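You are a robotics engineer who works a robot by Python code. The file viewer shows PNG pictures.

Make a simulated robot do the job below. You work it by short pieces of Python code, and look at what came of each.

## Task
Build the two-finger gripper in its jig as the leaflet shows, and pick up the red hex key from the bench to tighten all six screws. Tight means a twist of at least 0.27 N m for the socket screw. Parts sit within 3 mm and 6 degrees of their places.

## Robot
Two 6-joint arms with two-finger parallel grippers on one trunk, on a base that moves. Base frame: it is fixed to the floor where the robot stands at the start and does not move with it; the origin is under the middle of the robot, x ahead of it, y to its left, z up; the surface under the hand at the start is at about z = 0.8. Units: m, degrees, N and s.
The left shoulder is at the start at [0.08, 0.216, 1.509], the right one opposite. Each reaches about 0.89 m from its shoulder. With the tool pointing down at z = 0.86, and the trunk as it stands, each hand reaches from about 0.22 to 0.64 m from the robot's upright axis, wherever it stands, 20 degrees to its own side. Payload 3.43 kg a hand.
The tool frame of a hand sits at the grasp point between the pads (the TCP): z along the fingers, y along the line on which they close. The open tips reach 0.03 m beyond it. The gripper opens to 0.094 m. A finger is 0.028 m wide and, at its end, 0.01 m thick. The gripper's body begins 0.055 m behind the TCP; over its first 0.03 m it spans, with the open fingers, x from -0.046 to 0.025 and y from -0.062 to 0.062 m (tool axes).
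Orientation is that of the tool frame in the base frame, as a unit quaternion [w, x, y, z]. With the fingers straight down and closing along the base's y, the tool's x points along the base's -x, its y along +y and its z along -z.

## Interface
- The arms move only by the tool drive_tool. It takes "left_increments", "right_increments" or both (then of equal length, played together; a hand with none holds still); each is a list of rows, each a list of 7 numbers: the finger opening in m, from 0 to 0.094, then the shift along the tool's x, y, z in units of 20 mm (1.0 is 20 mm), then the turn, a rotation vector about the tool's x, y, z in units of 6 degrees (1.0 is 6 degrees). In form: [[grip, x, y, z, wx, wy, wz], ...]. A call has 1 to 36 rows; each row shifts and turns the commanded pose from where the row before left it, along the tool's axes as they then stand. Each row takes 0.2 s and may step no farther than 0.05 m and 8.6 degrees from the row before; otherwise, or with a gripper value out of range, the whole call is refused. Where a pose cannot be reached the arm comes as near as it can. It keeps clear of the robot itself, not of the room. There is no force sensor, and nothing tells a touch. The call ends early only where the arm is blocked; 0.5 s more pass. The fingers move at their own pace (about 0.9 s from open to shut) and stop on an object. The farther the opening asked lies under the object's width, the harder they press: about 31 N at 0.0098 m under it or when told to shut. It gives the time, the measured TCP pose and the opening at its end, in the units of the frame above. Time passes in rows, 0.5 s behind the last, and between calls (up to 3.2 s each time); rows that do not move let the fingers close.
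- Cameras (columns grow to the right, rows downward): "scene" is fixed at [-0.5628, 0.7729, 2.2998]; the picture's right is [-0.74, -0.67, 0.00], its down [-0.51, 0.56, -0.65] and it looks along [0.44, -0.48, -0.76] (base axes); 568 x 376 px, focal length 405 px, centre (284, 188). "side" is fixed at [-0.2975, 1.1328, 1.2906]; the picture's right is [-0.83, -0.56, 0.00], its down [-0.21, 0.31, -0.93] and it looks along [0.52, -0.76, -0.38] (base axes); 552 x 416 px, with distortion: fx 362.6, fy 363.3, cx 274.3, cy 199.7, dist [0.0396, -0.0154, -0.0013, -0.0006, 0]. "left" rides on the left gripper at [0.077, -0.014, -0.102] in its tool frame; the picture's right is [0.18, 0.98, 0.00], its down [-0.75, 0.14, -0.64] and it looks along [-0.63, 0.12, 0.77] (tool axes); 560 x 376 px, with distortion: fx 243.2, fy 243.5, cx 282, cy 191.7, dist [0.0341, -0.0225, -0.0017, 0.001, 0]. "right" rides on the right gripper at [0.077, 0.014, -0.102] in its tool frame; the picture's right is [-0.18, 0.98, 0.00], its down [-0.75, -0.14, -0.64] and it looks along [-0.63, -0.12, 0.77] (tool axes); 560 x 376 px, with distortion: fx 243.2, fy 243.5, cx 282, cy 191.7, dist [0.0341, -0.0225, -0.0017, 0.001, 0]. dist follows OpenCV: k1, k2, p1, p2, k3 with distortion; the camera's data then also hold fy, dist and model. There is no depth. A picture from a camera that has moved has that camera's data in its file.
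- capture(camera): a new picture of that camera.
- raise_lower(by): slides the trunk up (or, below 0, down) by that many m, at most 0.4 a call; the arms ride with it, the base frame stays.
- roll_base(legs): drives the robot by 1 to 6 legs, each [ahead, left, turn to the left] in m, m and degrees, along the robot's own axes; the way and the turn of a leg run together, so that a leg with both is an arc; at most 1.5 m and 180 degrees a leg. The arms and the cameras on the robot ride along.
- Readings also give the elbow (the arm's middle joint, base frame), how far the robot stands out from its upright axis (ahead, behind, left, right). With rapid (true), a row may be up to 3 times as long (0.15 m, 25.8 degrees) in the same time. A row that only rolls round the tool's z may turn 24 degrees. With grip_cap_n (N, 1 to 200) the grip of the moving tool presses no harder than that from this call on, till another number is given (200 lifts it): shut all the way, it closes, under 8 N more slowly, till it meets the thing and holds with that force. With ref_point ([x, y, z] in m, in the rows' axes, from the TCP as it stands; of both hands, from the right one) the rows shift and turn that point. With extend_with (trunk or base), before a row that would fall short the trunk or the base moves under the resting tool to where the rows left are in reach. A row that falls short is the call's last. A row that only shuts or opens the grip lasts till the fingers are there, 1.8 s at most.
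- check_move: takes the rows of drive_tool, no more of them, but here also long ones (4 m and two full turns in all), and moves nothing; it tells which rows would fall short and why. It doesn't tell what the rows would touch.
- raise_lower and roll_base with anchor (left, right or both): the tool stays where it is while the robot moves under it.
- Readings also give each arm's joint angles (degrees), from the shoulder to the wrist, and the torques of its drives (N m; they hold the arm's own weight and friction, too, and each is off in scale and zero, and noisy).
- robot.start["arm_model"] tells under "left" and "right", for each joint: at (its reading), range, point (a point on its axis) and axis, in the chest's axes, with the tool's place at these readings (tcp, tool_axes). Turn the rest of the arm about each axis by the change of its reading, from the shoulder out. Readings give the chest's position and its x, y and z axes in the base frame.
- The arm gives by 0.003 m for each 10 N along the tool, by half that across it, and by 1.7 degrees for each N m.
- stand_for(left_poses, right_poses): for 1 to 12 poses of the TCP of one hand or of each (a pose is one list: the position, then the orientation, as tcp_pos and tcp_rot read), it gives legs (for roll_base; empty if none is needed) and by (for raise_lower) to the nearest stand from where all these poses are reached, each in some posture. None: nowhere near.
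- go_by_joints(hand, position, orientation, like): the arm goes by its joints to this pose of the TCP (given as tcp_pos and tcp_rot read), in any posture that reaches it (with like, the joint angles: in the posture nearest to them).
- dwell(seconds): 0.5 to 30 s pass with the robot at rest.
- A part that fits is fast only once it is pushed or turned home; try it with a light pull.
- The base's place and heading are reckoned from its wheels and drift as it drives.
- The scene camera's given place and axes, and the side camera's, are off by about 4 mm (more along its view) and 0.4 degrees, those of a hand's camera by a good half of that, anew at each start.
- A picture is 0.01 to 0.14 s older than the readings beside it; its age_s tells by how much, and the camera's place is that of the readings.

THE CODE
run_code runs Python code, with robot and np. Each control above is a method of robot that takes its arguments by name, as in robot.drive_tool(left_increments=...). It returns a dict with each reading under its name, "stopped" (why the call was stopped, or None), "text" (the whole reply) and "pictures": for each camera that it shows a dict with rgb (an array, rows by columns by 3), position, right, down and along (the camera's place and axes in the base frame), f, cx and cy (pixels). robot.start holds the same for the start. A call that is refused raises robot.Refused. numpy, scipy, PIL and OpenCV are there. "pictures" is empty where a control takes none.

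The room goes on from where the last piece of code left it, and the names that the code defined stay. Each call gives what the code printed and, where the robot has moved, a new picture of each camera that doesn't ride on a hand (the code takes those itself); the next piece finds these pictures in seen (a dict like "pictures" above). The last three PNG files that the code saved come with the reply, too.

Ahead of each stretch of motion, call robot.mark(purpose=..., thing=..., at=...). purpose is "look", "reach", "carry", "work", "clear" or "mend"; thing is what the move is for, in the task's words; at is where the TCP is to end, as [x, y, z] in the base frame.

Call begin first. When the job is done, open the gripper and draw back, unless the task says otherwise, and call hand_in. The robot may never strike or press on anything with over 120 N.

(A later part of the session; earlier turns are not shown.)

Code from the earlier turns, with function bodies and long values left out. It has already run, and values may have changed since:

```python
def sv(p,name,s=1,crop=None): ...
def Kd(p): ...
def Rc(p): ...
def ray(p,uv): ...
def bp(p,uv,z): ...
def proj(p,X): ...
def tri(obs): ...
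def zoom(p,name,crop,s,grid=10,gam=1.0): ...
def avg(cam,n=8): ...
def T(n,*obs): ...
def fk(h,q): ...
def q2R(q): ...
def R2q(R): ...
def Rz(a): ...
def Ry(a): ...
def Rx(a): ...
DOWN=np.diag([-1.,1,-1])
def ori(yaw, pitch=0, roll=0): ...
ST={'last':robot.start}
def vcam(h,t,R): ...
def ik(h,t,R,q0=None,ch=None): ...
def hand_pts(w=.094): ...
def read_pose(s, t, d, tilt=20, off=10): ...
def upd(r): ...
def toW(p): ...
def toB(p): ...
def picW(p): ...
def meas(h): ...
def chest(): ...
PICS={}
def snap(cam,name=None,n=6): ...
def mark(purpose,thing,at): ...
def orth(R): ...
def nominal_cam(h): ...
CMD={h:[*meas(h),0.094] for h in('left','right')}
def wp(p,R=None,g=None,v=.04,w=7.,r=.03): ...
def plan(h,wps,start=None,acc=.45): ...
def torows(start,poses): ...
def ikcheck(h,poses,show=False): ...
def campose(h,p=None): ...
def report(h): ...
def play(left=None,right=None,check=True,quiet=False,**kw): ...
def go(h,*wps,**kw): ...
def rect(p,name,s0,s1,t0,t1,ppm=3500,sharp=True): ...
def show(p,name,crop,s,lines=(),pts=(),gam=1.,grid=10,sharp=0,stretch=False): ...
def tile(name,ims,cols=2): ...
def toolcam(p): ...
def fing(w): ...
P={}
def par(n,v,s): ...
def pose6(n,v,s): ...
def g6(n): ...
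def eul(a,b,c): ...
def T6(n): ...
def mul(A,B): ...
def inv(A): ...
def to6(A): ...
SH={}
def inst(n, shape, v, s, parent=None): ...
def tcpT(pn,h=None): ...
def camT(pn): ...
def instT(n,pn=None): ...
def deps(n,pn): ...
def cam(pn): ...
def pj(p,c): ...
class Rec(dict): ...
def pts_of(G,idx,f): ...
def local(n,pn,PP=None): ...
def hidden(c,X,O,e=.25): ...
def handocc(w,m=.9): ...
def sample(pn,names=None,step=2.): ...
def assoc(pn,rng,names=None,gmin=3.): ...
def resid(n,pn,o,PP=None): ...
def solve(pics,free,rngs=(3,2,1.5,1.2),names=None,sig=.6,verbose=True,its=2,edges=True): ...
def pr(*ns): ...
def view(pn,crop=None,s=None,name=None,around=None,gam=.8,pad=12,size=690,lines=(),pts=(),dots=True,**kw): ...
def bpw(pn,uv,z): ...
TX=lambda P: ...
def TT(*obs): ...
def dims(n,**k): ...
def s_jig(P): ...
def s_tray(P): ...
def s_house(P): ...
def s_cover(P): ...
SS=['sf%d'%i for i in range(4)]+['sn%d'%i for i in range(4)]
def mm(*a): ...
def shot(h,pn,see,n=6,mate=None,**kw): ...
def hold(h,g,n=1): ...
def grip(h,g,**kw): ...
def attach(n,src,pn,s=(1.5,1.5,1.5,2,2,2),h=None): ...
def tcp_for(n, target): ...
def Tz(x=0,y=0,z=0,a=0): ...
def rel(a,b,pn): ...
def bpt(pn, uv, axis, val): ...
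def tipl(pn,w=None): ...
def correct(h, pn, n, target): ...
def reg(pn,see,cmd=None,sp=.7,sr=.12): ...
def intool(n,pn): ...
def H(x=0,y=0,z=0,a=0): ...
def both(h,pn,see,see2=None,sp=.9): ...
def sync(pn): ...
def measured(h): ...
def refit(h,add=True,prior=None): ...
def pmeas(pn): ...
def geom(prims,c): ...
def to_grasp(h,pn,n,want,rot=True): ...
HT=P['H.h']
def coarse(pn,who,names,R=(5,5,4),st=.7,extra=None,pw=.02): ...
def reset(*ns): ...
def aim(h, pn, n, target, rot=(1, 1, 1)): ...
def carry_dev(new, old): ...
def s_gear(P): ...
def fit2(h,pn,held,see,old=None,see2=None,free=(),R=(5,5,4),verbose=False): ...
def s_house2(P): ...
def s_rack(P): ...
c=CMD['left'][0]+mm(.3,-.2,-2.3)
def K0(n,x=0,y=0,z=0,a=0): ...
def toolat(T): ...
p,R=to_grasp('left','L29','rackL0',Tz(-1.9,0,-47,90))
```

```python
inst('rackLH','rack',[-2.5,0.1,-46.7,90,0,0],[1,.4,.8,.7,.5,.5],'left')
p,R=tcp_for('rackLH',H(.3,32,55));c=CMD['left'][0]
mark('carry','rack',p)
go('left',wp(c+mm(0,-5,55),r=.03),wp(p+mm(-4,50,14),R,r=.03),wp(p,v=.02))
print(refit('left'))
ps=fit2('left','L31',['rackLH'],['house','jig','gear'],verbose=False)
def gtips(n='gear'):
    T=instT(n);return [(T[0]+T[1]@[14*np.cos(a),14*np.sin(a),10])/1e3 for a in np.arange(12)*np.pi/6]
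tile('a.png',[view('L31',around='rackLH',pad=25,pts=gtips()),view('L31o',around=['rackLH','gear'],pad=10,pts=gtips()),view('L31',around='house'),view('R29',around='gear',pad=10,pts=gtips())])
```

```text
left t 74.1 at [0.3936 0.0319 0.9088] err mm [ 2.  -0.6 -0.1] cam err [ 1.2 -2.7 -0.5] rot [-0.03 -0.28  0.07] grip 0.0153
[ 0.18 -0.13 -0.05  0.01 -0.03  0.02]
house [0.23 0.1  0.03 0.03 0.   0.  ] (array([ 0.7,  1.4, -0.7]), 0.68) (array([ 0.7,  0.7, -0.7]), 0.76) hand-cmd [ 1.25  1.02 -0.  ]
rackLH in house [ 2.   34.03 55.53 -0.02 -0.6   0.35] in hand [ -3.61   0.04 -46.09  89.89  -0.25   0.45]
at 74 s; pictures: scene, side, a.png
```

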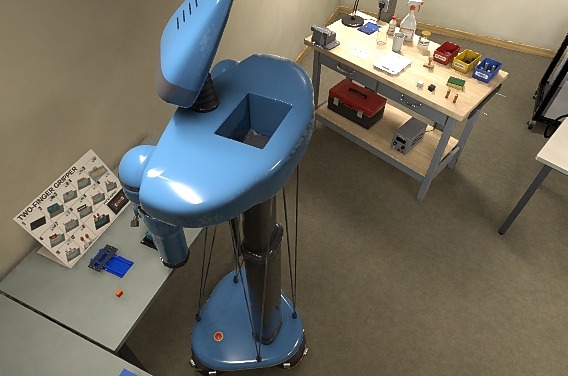

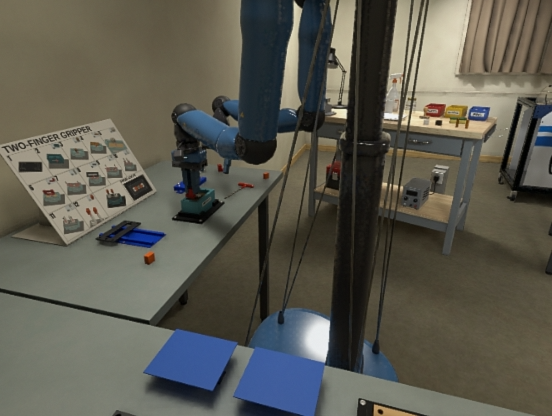

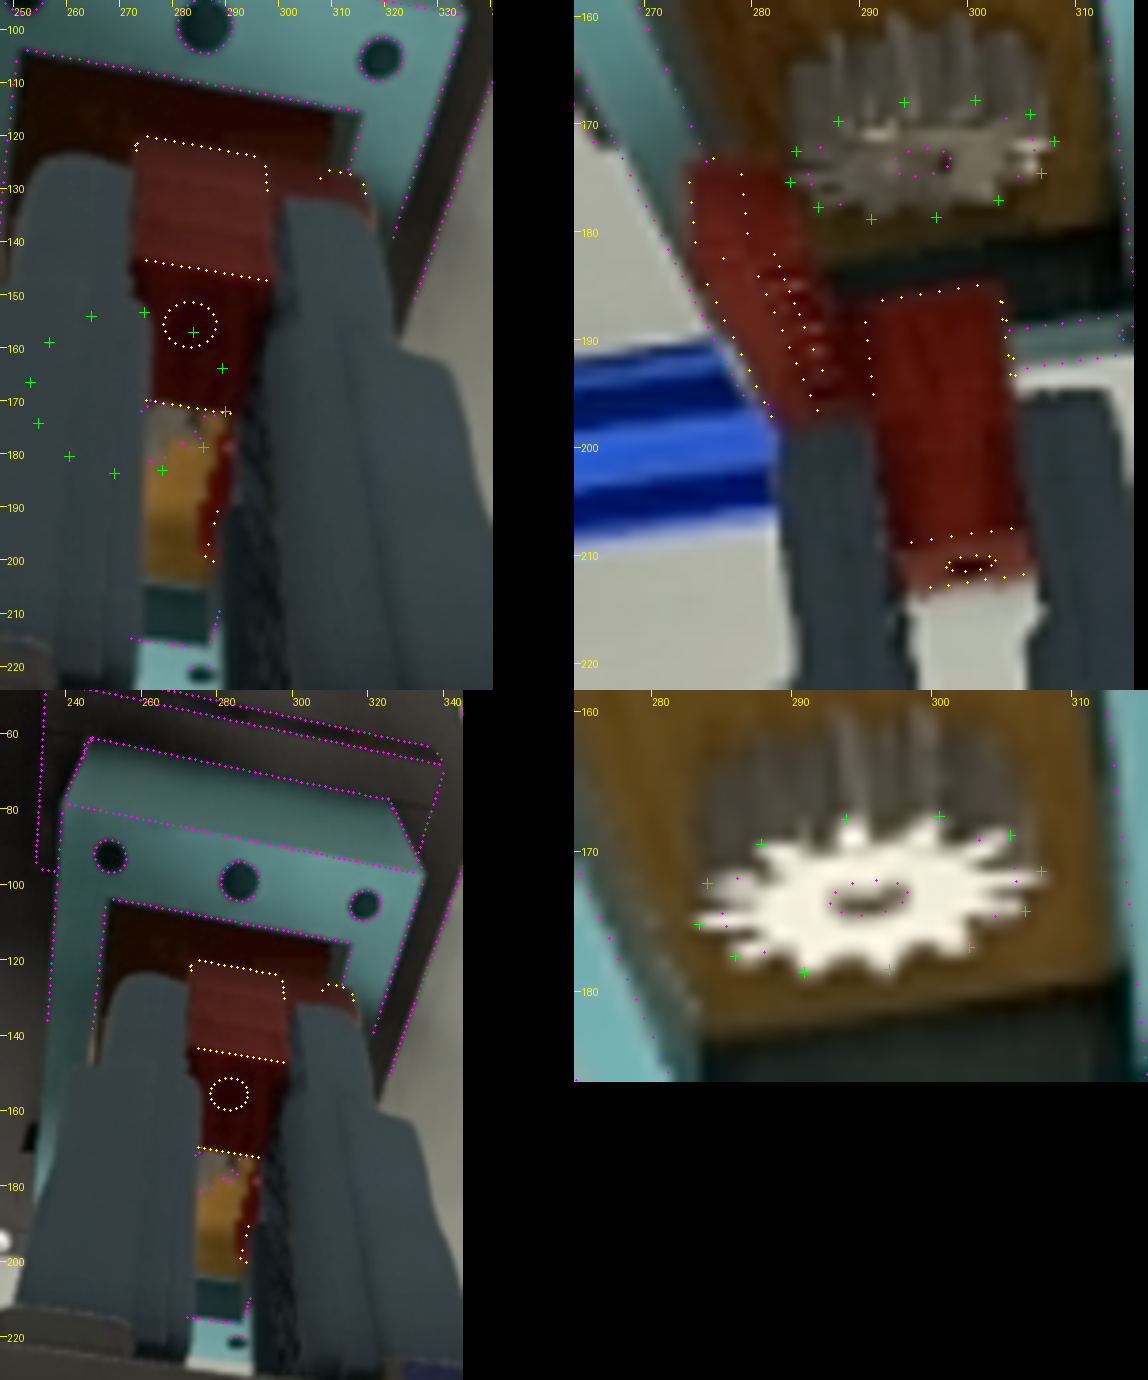

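```python
p,R=aim('left','L31','rackLH',H(.3,31.8,48.3),rot=(.6,.6,1))
mark('carry','rack',p-mm(0,0,8))
go('left',wp(p+mm(0,0,5.5),R,v=.003,r=0),wp(p,v=.003))
print(ST['last']['left_joint torques'])
ps=fit2('left','L32',['rackLH'],['house','jig','gear'],'L31')
tile('a.png',[view('L32',around='rackLH',pad=25),view('L32o',around=['rackLH','gear'],pad=10,pts=gtips())])
```

```text
left t 75.1 at [0.3897 0.0313 0.9024] err mm [-0.6  1.   0.8] cam err [-0.1 -0.2 -1.2] rot [-0.04 -0.09 -0.02] grip 0.0153
[-0.53, 9.25, 0.02, 7.29, -0.02, 0.06, -0.02]
house [0.35 0.05 0.05 0.08 0.   0.  ] (array([-0.7,  0.7,  0. ]), 0.67) (array([ 0.7,  0.7, -0.7]), 0.76) hand-cmd [ 0.62  1.83 -0.21]
rackLH in house [-0.91 32.85 48.55 -0.01  0.37  0.1 ] in hand [ -3.78  -0.3  -45.61  90.01   0.17   0.39]
at 75 s; pictures: scene, side, a.png
```

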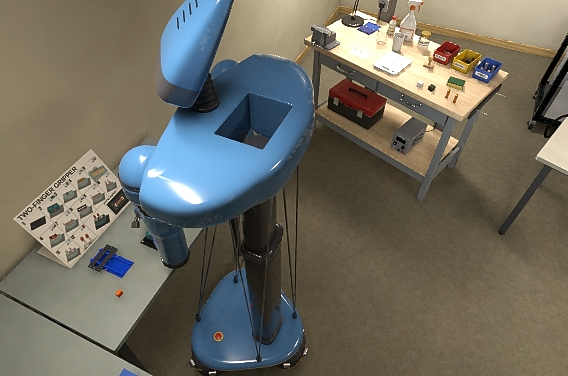

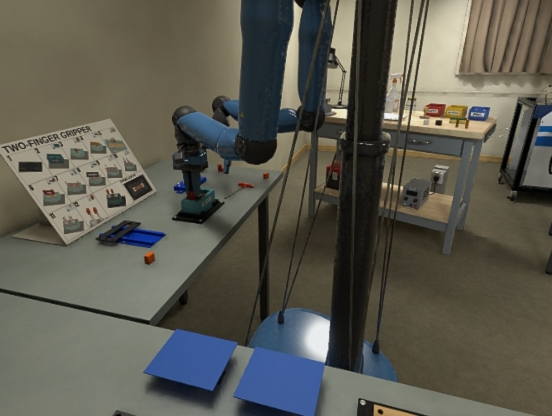

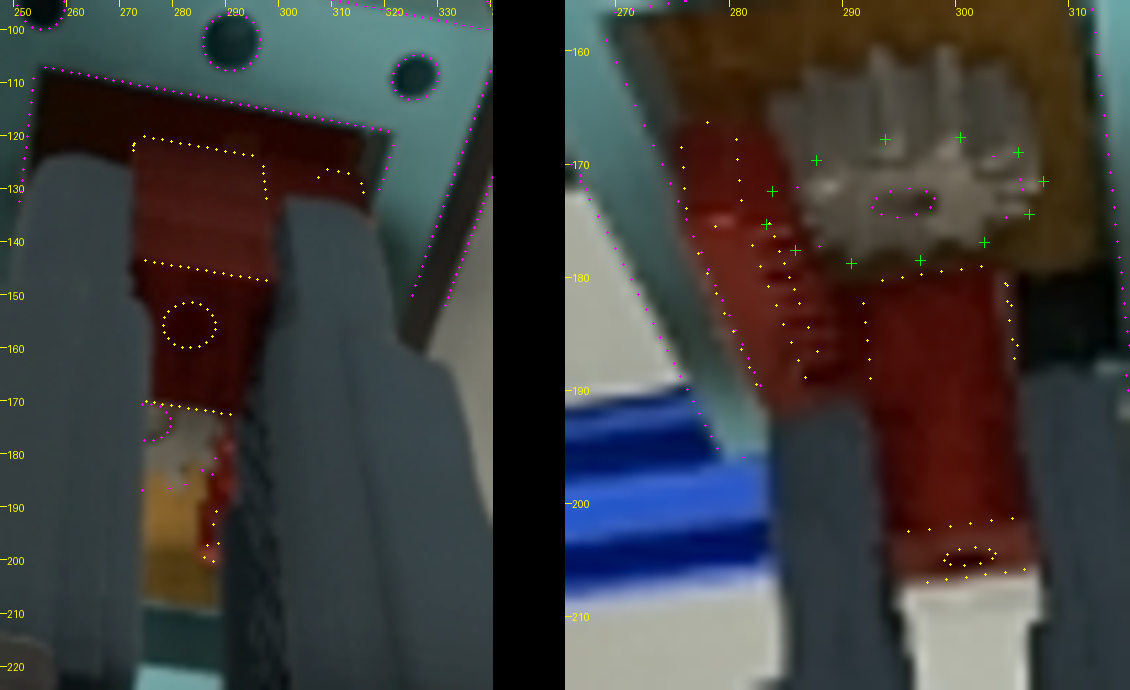

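```python
c=CMD['left'][0]+mm(.8,-.7,0)
go('left',wp(c-mm(0,0,8.6),v=.004))
print(ST['last']['left_joint torques'])
ps=fit2('left','L33',['rackLH'],['house','jig','gear'],'L32')
tile('a.png',[view('L33',around='rackLH',pad=25),view('L33o',around=['rackLH','gear'],pad=10,pts=gtips())])
```

```text
left t 76.0 at [0.3913 0.031  0.8943] err mm [0.2 1.4 1.3] cam err [-0.4  0.5  0.8] rot [-0.07 -0.17  0.09] grip 0.0153
[-0.45, 8.92, -0.16, 6.5, -0.03, 0.08, -0.02]
house [0.26 0.08 0.04 0.08 0.   0.  ] (array([0. , 0. , 1.4]), 0.68) (array([ 0.7,  0.7, -0.7]), 0.76) hand-cmd [0.41 1.95 1.17]
rackLH in house [ 0.25 32.15 41.14  0.07  0.23  0.05] in hand [ -3.73   0.1  -45.82  90.05   0.14   0.37]
at 76 s; pictures: scene, side, a.png
```

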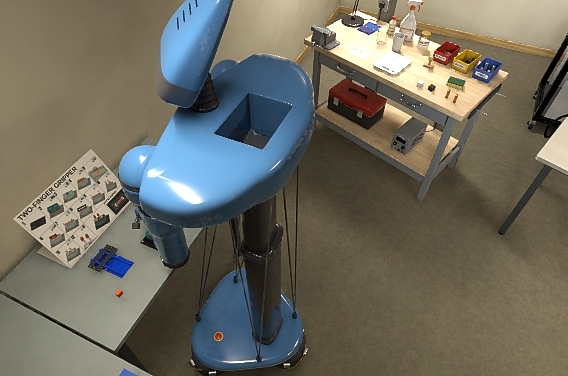

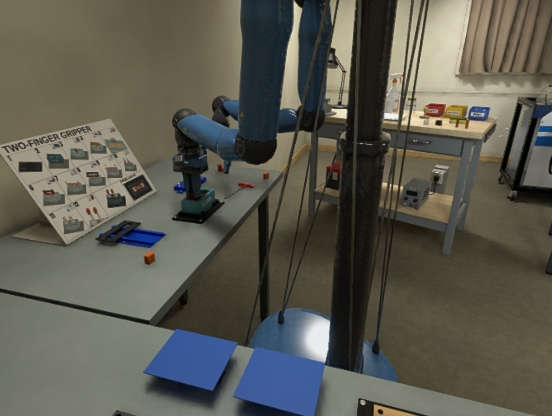

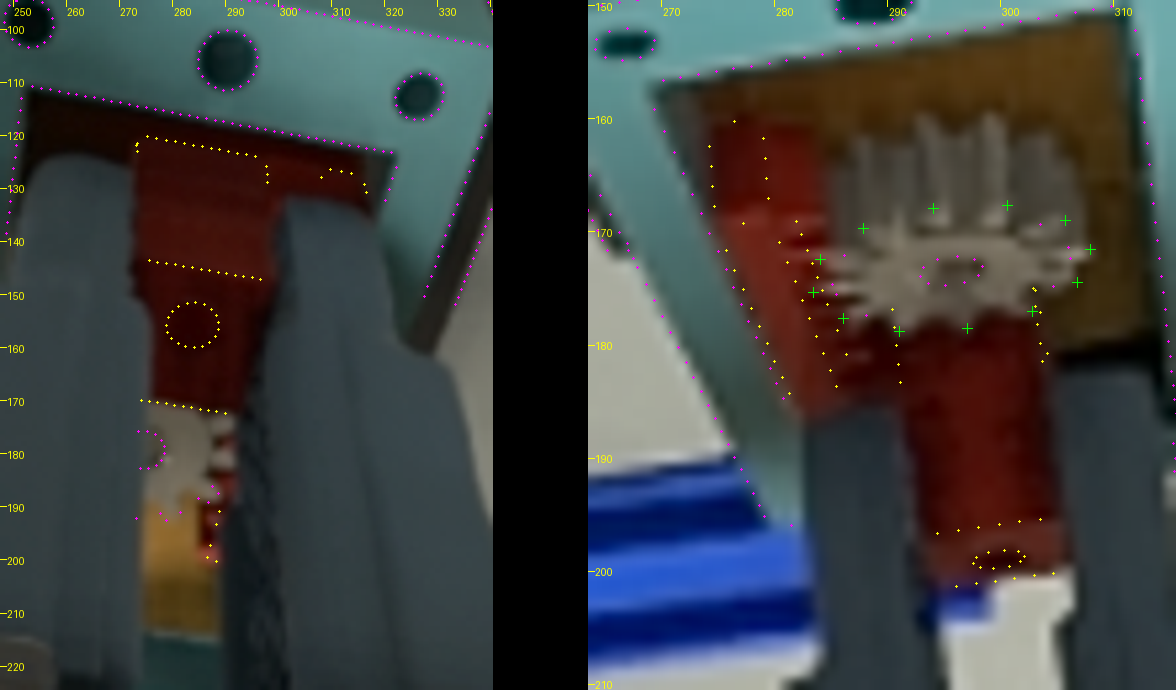

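```python
c=CMD['left'][0];R=CMD['left'][1]
pl=[[c,R,.028]]*3+plan('left',[wp(c+mm(0,2,28),g=.028,r=.012,v=.025),wp(mm(392,135,925),ori(-90,28),.08)],start=[c,R,.028])
p,R=toolat(K0('rackR0',0,-1.9,67,-90))
pr_=plan('right',[wp(p+mm(-10,25,25),R,.03,r=.03),wp(p,v=.015)])
mark('reach','rack',p-mm(0,0,20))
play(left=pl,right=pr_)
print(refit('left'),refit('right'))
inst('rackL','rack',[.2,32.1,40.5,0,0,0],[1,1,.7,1.5,.5,.5],'house')
shot('left','L34',['house','jig','gear','rackL'],sp=1.5);print(coarse('L34','L34',['house','jig']))
solve(['L34'],['L34','house','rackL','gear'],rngs=(2,1.5,1.2))
shot('right','R34',['rackR0'],sp=1.5);print(coarse('R34','R34',['rackR0'],R=(5,5,1)))
solve(['R34','L29','R3','L0','L1','L2'],['R34','L29','rackR0','rackL0','K'],rngs=(2,1.5,1.2),names=['rackR0','rackL0'],verbose=False);pr('K','R34');print(intool('rackR0','R34'))
tile('a.png',[view('R34',around='rackR0',pad=20),view('L34',around='house',pad=5,pts=gtips())])
```

```text
left t 78.9 at [0.3923 0.1373 0.9255] err mm [0.3 2.3 0.5] cam err [-0.8  0.4 -0.5] rot [0.03 0.14 0.03] grip 0.08
right t 78.9 at [ 0.5091 -0.4102  0.8681] err mm [0.9 1.3 0.9] cam err [ 0.2  0.3 -0. ] rot [ 0.   -0.17  0.21] grip 0.0304
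[-0.01  0.13  0.01 -0.    0.01  0.  ] [ 0.41  0.33  0.22 -0.01 -0.05  0.06]
(array([1.4, 1.4, 0. ]), 0.72)
{'L34:house': (194, 0.46), 'L34:jig': (378, 0.45), 'L34:gear': (2, 0.72), 'L34:rackL': (69, 0.63)}
L34 x=1.09(0.26) y=1.77(0.24) z=0.07(0.28) a=0.09(0.08) b=-0.04(0.09) c=-0.03(0.08)
house x=0.28(0.16) y=-0.00(0.26) z=-0.00(0.10) a=0.01(0.15) b=0.00(0.02) c=0.00(0.02)
rackL x=0.34(0.19) y=31.97(0.81) z=40.67(0.41) a=0.29(0.57) b=-0.23(0.41) c=-0.20(0.40)
gear x=0.06(0.60) y=0.03(0.56) z=40.47(0.41) a=-3.05(3.93)
(array([ 0.7,  1.4, -0.7]), 0.76)
K a=7.78(0.05) y0=-10.48(0.15) y1=6.61(0.14) h=28.94(0.16) b0=14.22(0.12) b1=19.66(0.11) ye=-51.48(0.20) hb=10.92(0.19) ht=10.25(0.21) tx=10.13(0.54) t0=-47.47(0.17) tw=2.35(0.20) tt=0.55(0.24) r=2.85(0.08) hx=0.00(0.01)
R34 x=0.58(0.23) y=2.02(0.48) z=-1.77(0.73) a=0.01(0.12) b=0.00(0.11) c=0.05(0.12)
[ -3.3552   2.7707 -65.6769  89.8525  -0.1986  -0.041 ]
at 79 s; pictures: scene, side, a.png
```

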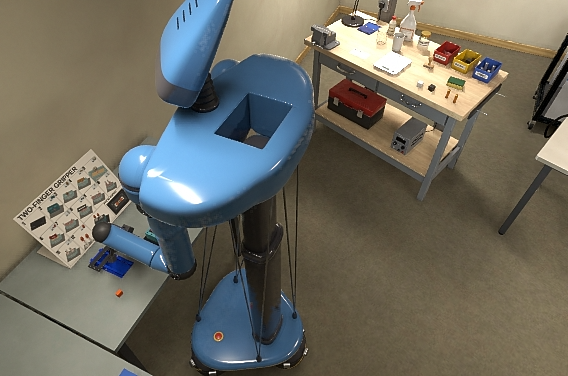

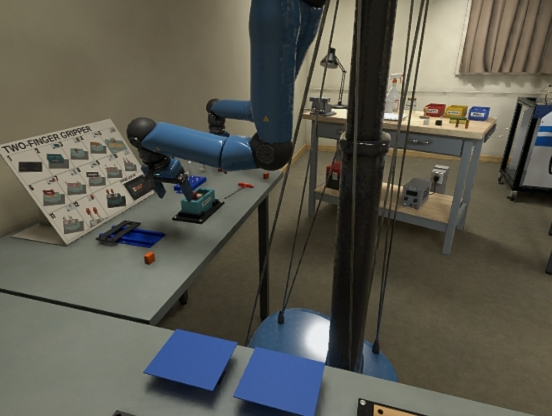

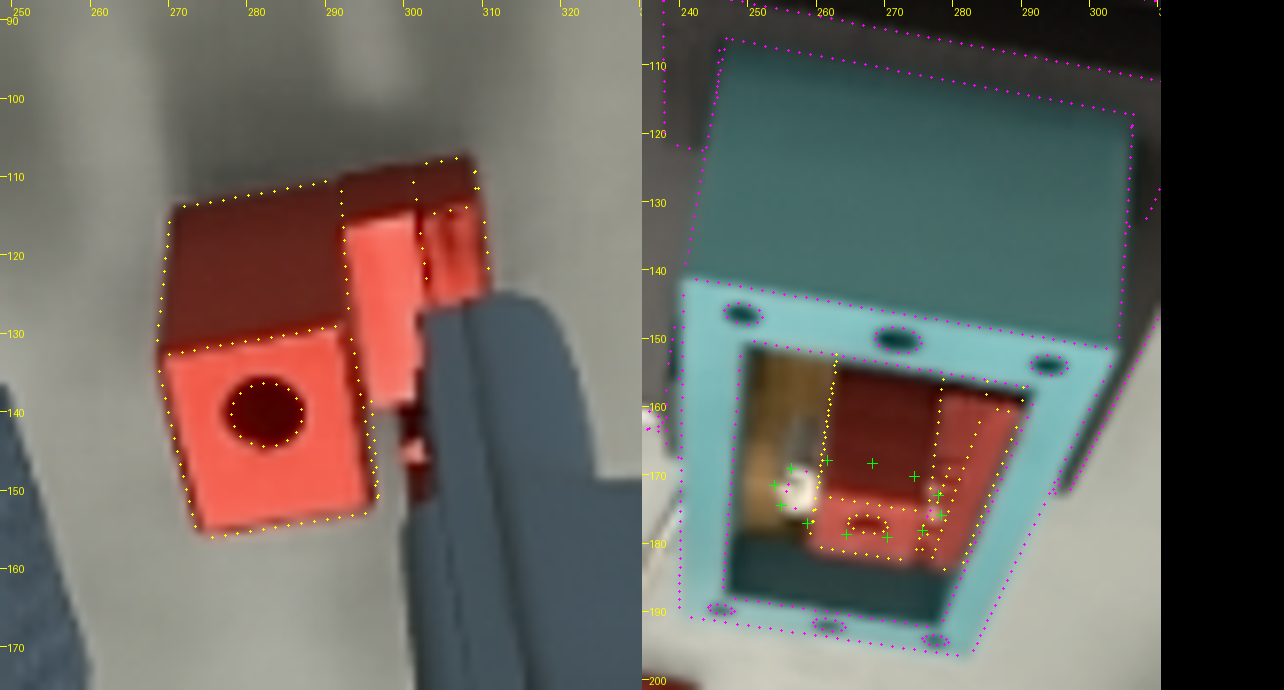

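```python
reset('gear');P['gear.z']=40.5
p,R=to_grasp('right','R34','rackR0',Tz(-1.9,0,-46.5,90))
go('right',wp(p,R,v=.012),quiet=True)
grip('right',.004)
shot('right','R35',['rackRH'])
inst('rackRH','rack',[-1.9,0,-46.5,90,0,0],[1.2,.4,1,.7,.5,.5],'right')
solve(['R35'],['rackRH'],rngs=(2,1.5))
assert .013<ST['last']['right_gripper_width']<.018
p,R=tcp_for('rackRH',H(-.3,-32,55,180));c=CMD['right'][0]
mark('carry','rack',p)
go('right',wp(c+mm(-8,5,58),r=.03),wp(p+mm(4,-50,14),R,r=.03),wp(p,v=.02))
print(refit('right'))
ps=fit2('right','R36',['rackRH'],['house','jig','gear','rackL'],free=['rackL']);pr('rackL')
tile('a.png',[view('R36',around='rackRH',pad=25),view('R36o',around=['rackRH','rackL'],pad=10),view('R36',around='house'),view('R35',around='rackRH',pad=20)])
```

```text
right t 80.9 at [ 0.5075 -0.413   0.8478] err mm [-0.1  1.  -0.4] cam err [ 0.4  1.4 -1.2] rot [-0.17  0.13  0.31] grip 0.0154
{'R35:rackRH': (67, 0.32)}
rackRH x=-2.54(0.28) y=0.56(0.10) z=-46.09(0.54) a=90.21(0.46) b=-0.28(0.34) c=0.13(0.29)
right t 84.3 at [ 0.3921 -0.0253  0.9076] err mm [ 0.5  1.4 -0.6] cam err [-0.3  1.4 -0.4] rot [ 0.25 -0.1   0.15] grip 0.0153
[ 0.04  0.27 -0.06  0.02 -0.02  0.  ]
house [ 0.25 -0.04 -0.04  0.01 -0.    0.  ] (array([ 0. ,  0.7, -1.4]), 0.68) (array([ 1.4,  0.7, -0.7]), 0.71) hand-cmd [ 0.07  0.87 -0.74]
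rackRH in house [   0.15  -30.11   52.81 -179.47    0.33   -0.1 ] in hand [ -2.03   0.32 -47.51  90.62  -0.03   0.27]
rackL x=0.34(0.16) y=31.36(0.27) z=40.37(0.20) a=1.21(0.39) b=-0.35(0.36) c=-0.18(0.40)
at 84 s; pictures: scene, side, a.png
```

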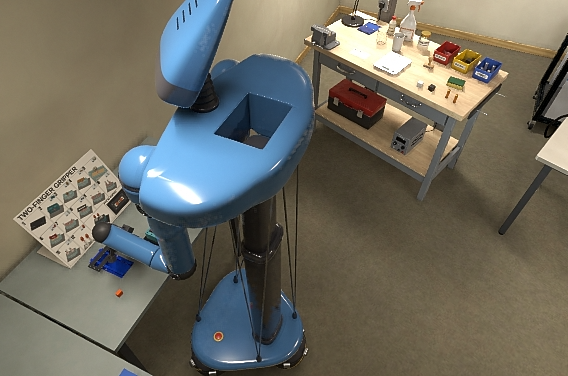

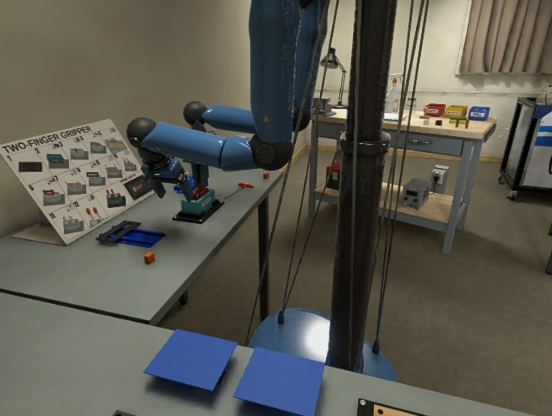

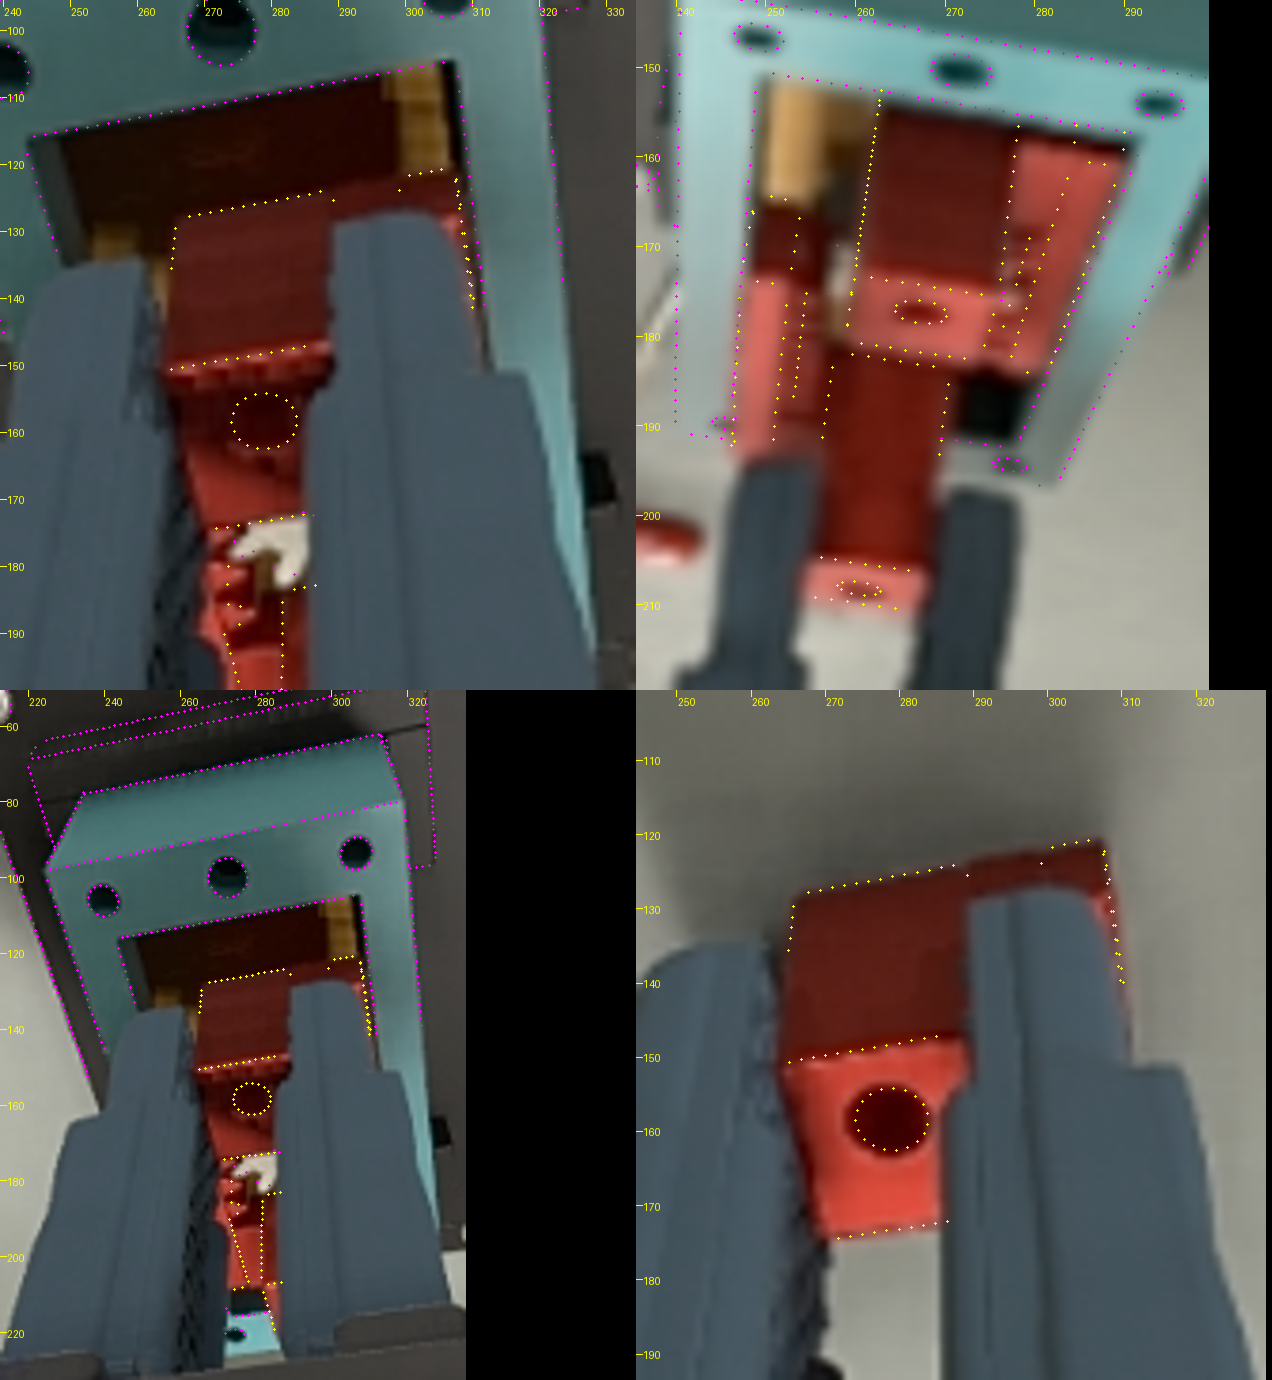

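```python
p,R=aim('right','R36','rackRH',H(-.3,-31.7,48.3,180),rot=(.6,.6,.8))
mark('carry','rack',p-mm(0,0,8))
go('right',wp(p+mm(0,0,4.2),R,v=.003,r=0),wp(p,v=.003))
print(ST['last']['right_joint torques'])
ps=fit2('right','R37',['rackRH'],['house','jig','gear','rackL'],'R36')
tile('a.png',[view('R37',around='rackRH',pad=25),view('R37o',around=['rackRH','rackL'],pad=10)])
```

```text
right t 85.1 at [ 0.3903 -0.0279  0.904 ] err mm [-1.   0.1  0.3] cam err [-0.3  1.6  0.2] rot [0.12 0.29 0.09] grip 0.0153
[0.52, 7.7, 0.82, 6.88, -0.3, 0.36, 0.0]
house [ 0.26 -0.03 -0.05  0.06  0.    0.  ] (array([0. , 0. , 1.4]), 0.68) (array([ 1.4,  0.7, -0.7]), 0.72) hand-cmd [0.22 0.69 0.65]
rackRH in house [  -0.28  -31.87   49.46 -179.91   -0.16   -0.14] in hand [ -1.96   0.12 -47.76  90.69   0.03   0.12]
at 85 s; pictures: scene, side, a.png
```

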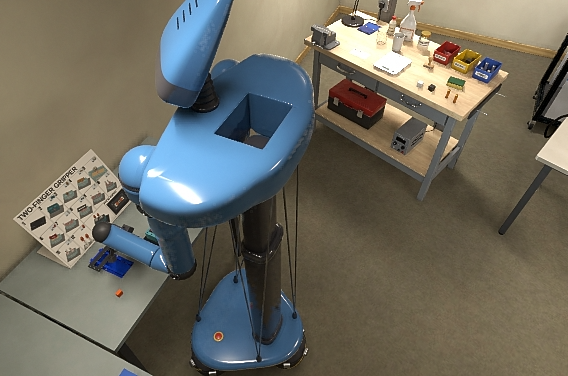

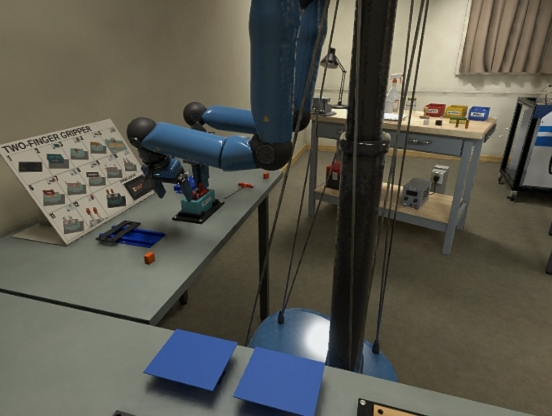

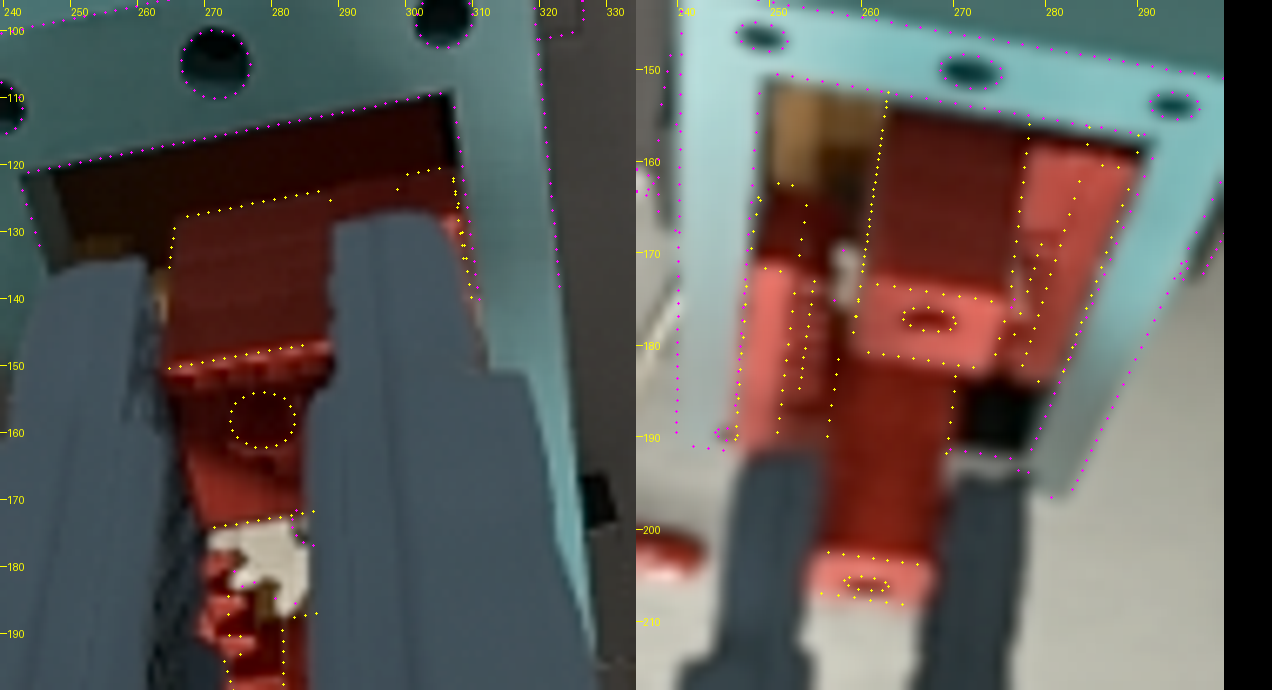

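```python
c=CMD['right'][0]
go('right',wp(c-mm(0,0,3),v=.003))
print(ST['last']['right_joint torques'])
ps=fit2('right','R38',['rackRH'],['house','jig','gear','rackL'],'R37')
```

```text
right t 86.1 at [ 0.3907 -0.027   0.9018] err mm [-0.6  1.   1.1] cam err [-0.4  0.7 -0.7] rot [0.06 0.24 0.08] grip 0.0153
[-0.22, 7.74, 1.01, 7.08, -0.17, 0.12, 0.01]
house [ 0.23  0.02 -0.01  0.08 -0.    0.  ] (array([ 0.7,  0.7, -2.8]), 0.67) (array([ 1.4,  0.7, -0.7]), 0.71) hand-cmd [ 0.52  0.67 -0.23]
rackRH in house [  0.02 -32.09  45.57 179.66  -0.24  -0.04] in hand [ -2.05   0.11 -47.73  90.34  -0.02   0.15]
at 86 s; pictures: scene, side
```

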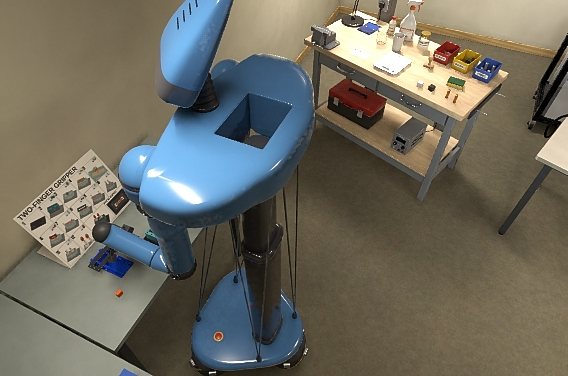

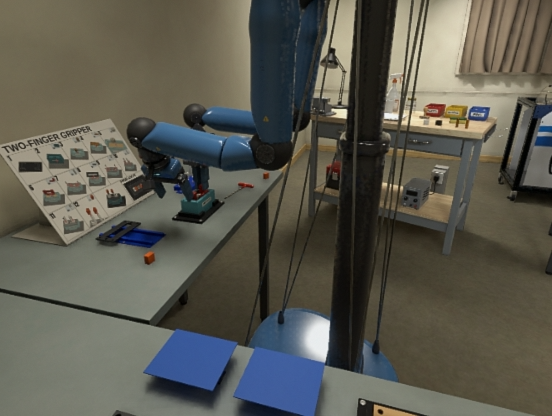

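```python
c=CMD['right'][0]-mm(.2,-.2,5.8);R=CMD['right'][1]
ps_=plan('right',[wp(c,v=.004)]);ps_+=[ps_[-1],[c,R,.028]]
play(right=ps_)
inst('rackR','rack',[-.2,-32,40.5,180,0,0],[1,1,.7,1.5,.5,.5],'house')
ps=fit2('right','R39',[],['house','jig','gear','rackL','rackR'],'R38',free=['rackL','rackR','gear']);pr('rackL','rackR','gear')
s=instT('sn1')[0];OFF=7
def over(s,yaw,dz,off=OFF): return mm(s+Rz(yaw)@[off,0,dz]),ori(yaw)
p,R=over(s,0,30.5+8)
mark('reach','pin',p-mm(0,0,15))
go('right',wp(c+mm(0,-2,28),r=.012,v=.025),wp(p+mm(-25,25,25),ori(15),.018,r=.03),wp(p,R,v=.015))
print(refit('right'))
TRAY=['tray']+SS
shot('right','R40',TRAY,sp=1.5);print(coarse('R40','R40',['tray']))
solve(['R40'],['R40'],rngs=(2,1.5),names=['tray'],verbose=False)
solve(['R40','R1','R2','R3'],['R40','S','D']+SS,rngs=(2,1.5,1.2),names=TRAY);print(intool('sn1','R40'))
tile('a.png',[view('R39',around='house'),view('R40',around='tray',pad=5),view('R40',around='sn1',pad=15),view('R40',around='sn2',pad=15)])
```

```text
right t 87.6 at [ 0.3906 -0.0267  0.8953] err mm [-0.5  1.1  0.4] cam err [-0.1  0.9  0.5] rot [-0.01  0.25 -0.  ] grip 0.0283
house [ 0.39 -0.02 -0.03  0.07  0.    0.  ] (array([0. , 0.7, 0. ]), 0.67) (array([ 1.4,  0.7, -0.7]), 0.72) hand-cmd [ 0.45  1.3  -0.2 ]
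rackL x=0.49(0.16) y=31.22(0.22) z=40.57(0.17) a=0.50(0.29) b=-0.38(0.36) c=-0.15(0.32)
rackR x=-0.37(0.16) y=-31.54(0.18) z=40.62(0.23) a=179.90(0.40) b=-0.06(0.35) c=-0.14(0.27)
gear x=-0.14(0.18) y=0.35(0.29) z=40.30(0.35) a=-0.14(0.76)
right t 91.4 at [ 0.5281 -0.1946  0.865 ] err mm [-0.2 -0.5 -0.7] cam err [-0.8  1.2 -0.6] rot [ 0.06 -0.08  0.18] grip 0.018
[-0.06  0.08 -0.11  0.01  0.    0.02]
(array([-0.7,  1.4,  0. ]), 0.69)
{'R40:tray': (305, 0.24), 'R40:sf0': (2, 0.16), 'R40:sf1': (13, 0.17), 'R40:sf3': (16, 0.16), 'R40:sn0': (17, 0.33), 'R40:sn1': (19, 0.62), 'R40:sn2': (19, 0.21), 'R40:sn3': (18, 0.18), 'R1:tray': (153, 0.21), 'R1:sf1': (10, 0.24), 'R1:sf2': (10, 0.17), 'R1:sf3': (8, 0.22), 'R1:sn0': (14, 0.16), 'R1:sn1': (14, 0.21), 'R1:sn2': (10, 0.14), 'R1:sn3': (10, 0.2), 'R2:tray': (149, 0.22), 'R2:sn0': (20, 0.36), 'R2:sn1': (20, 0.22), 'R2:sn2': (12, 0.38), 'R2:sn3': (11, 0.35), 'R3:tray': (326, 0.23), 'R3:sf0': (15, 0.21), 'R3:sf1': (14, 0.16), 'R3:sf2': (14, 0.14), 'R3:sf3': (14, 0.07), 'R3:sn0': (11, 1.11), 'R3:sn1': (9, 0.53), 'R3:sn2': (16, 0.17), 'R3:sn3': (16, 0.11)}
R40 x=-1.02(0.12) y=1.25(0.13) z=0.39(0.16) a=-0.14(0.07) b=-0.05(0.10) c=0.02(0.10)
S r=4.10(0.04) hh=4.00(0.70) sr=2.00(0.20) L=12.00(3.00)
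D r=2.81(0.05) L=20.00(3.00) ch=0.23(0.45)
sf0 x=20.33(0.50) y=52.38(0.24) z=23.54(1.13)
sf1 x=19.95(0.29) y=17.26(0.17) z=24.49(0.48)
sf2 x=20.09(0.31) y=-17.70(0.25) z=24.01(0.60)
sf3 x=20.07(0.32) y=-52.70(0.29) z=24.12(0.52)
sn0 x=-19.92(0.13) y=52.19(0.11) z=27.14(0.50)
sn1 x=-19.62(0.15) y=17.32(0.13) z=27.02(0.51)
sn2 x=-19.86(0.15) y=-17.64(0.16) z=24.34(0.27)
sn3 x=-19.77(0.16) y=-52.73(0.22) z=24.09(0.32)
[ -5.7311  -1.3846 -38.3655   0.0376   0.144   -0.0928]
at 91 s; pictures: scene, side, a.png
```

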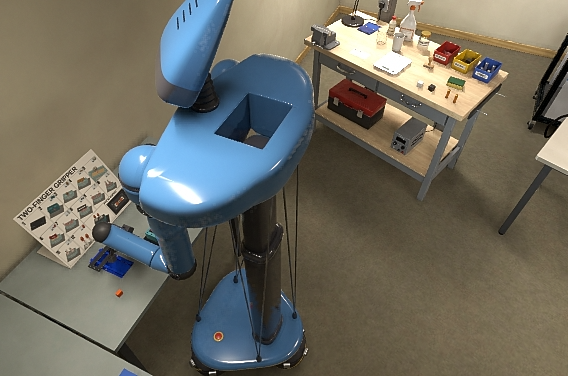

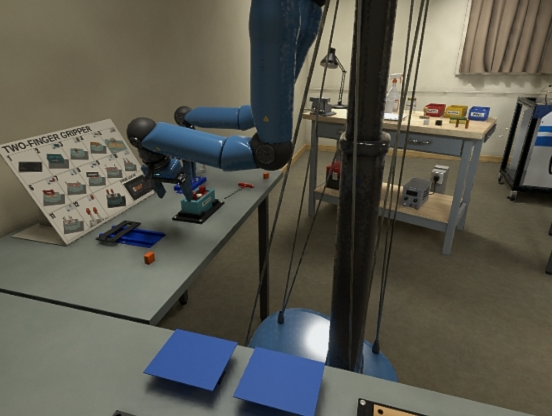

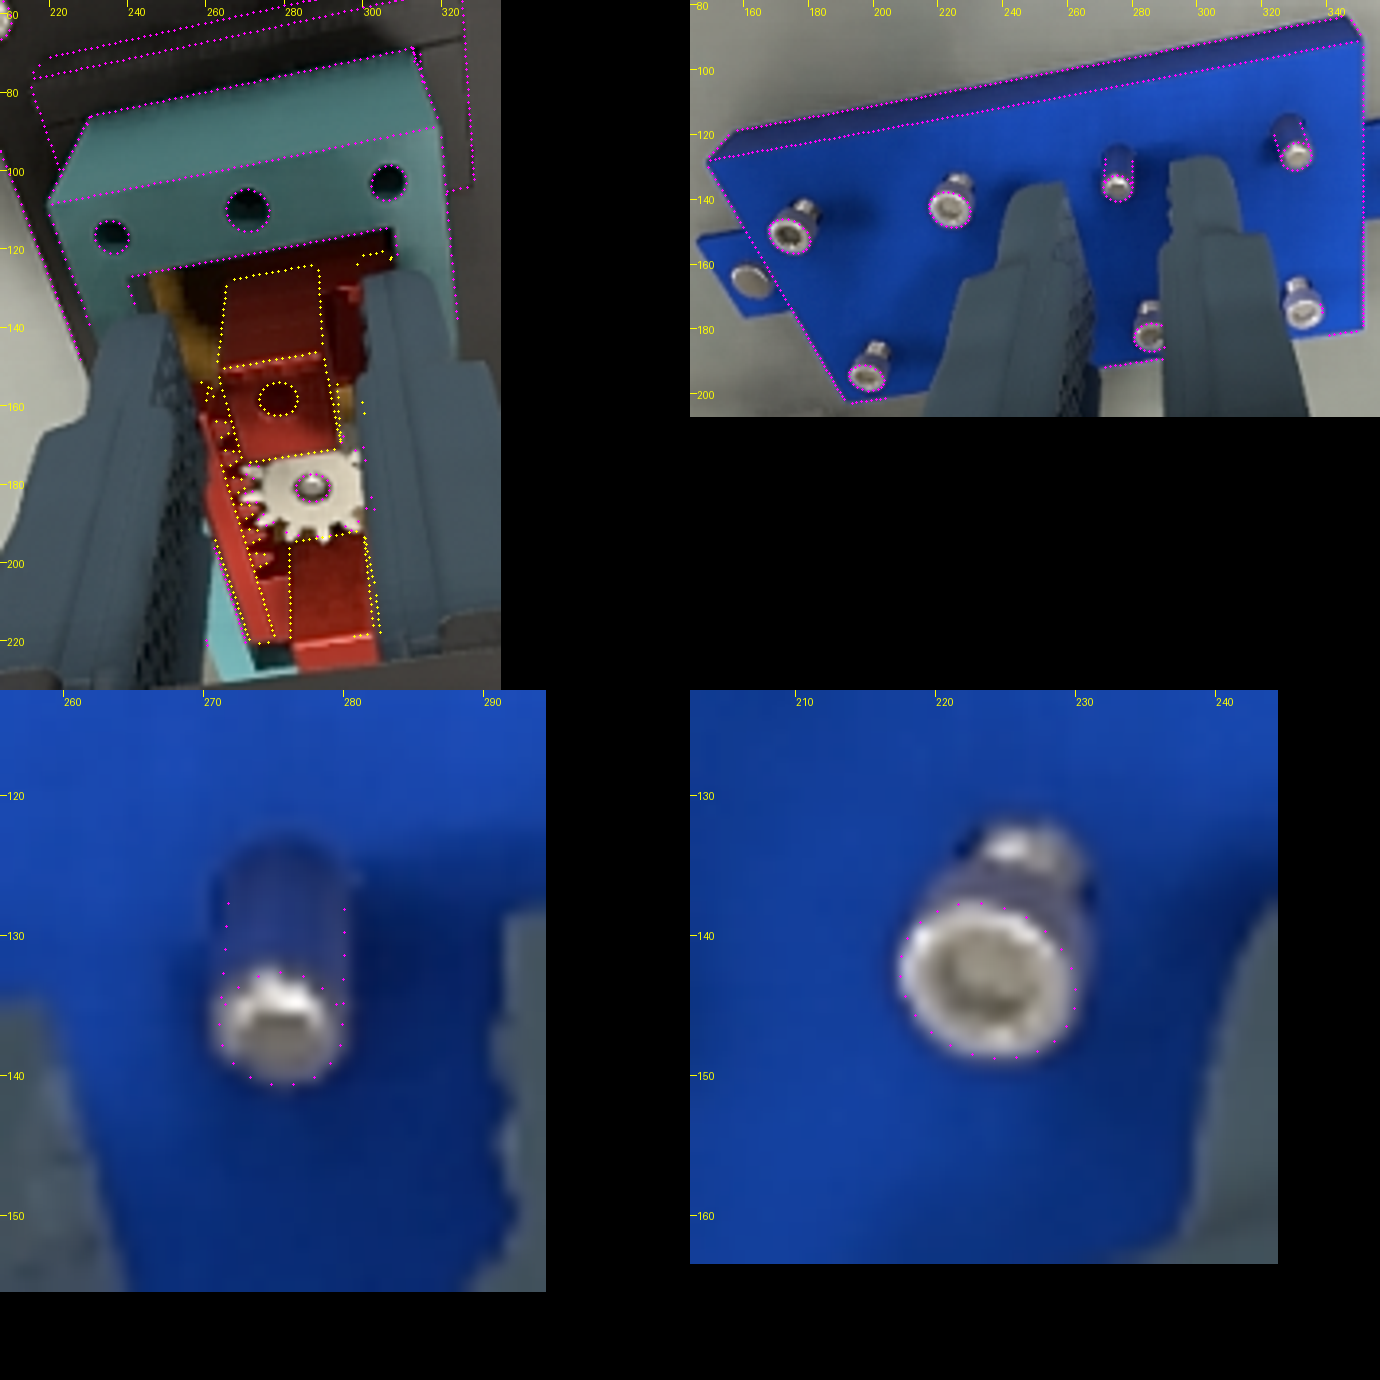

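```python
p,R=to_grasp('right','R40','sn1',Tz(-OFF,0,-23))
go('right',wp(p,R,v=.01),quiet=True)
grip('right',0)
shot('right','R41',['tray']+[s for s in SS if s!='sn1'],sp=1.5);carry_dev('R41','R40')
solve(['R41'],['R41'],rngs=(2,1.5,1.2),verbose=False);x=intool('sn1','R41');print(x)
view('R41',(250,110,310,170),name='a.png')
```

```text
right t 93.0 at [ 0.529  -0.1945  0.8491] err mm [-0.6  0.9 -1.2] cam err [-0.6  2.  -0.3] rot [ 0.21 -0.14  0.23] grip 0.0043
[ -7.3194  -0.0027 -23.1822  -0.1361   0.0236  -0.0921]
at 93 s; pictures: scene, side, a.png
```

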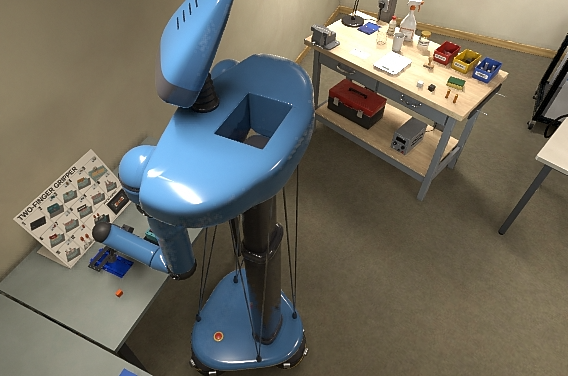

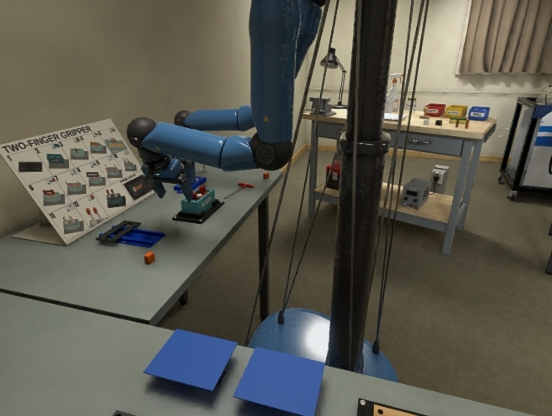

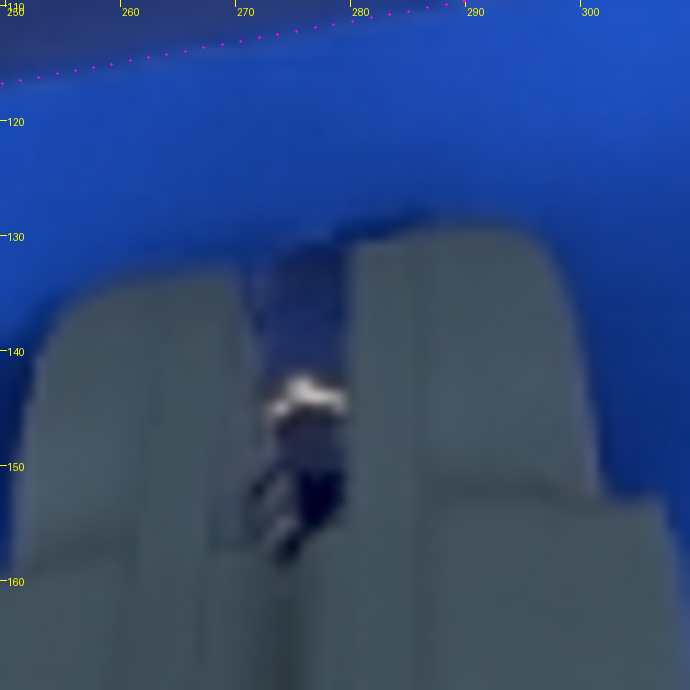

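```python
inst('pinH','pin',[x[0],0,x[2],0,0,0],[.4,.3,.5,0,1.5,.5],'right')
SY=P['H.sy'];ASM=['house','jig','gear','rackL','rackR']
p,R=tcp_for('pinH',H(0,-SY,HT+26,-90));c=CMD['right'][0]
mark('carry','pin',p)
go('right',wp(c+mm(0,0,18),r=0,v=.012),wp(c+mm(-8,8,62),r=.03),wp(p+mm(12,-12,8),R,r=.015),wp(p,v=.012))
print(refit('right'))
ps=fit2('right','R42',[],ASM)
for n in ps:PICS[n]['see'].append('pinH')
print(rel('pinH','house','R42'))
tile('a.png',[view('R42',(255,105,300,160),stretch=True),view('R42',(255,105,300,160),stretch=True,dots=False),view('R42',around='house'),view('R42o',(235,165,295,225))])
```

```text
right t 97.2 at [ 0.3918 -0.059   0.9074] err mm [ 0.1 -1.2 -0.8] cam err [-0.5 -1.   0.6] rot [0.22 0.25 0.08] grip 0.0043
[-0.06 -0.19  0.    0.01  0.02  0.02]
house [ 0.36  0.05 -0.    0.1  -0.   -0.  ] (array([ 0.7,  0.7, -0.7]), 0.81) (array([ 1.4,  0.7, -0.7]), 0.71) hand-cmd [ 0.98  0.27 -0.61]
[  0.7894 -53.2462  77.2484 -89.8643   0.2257  -0.2686]
at 97 s; pictures: scene, side, a.png
```

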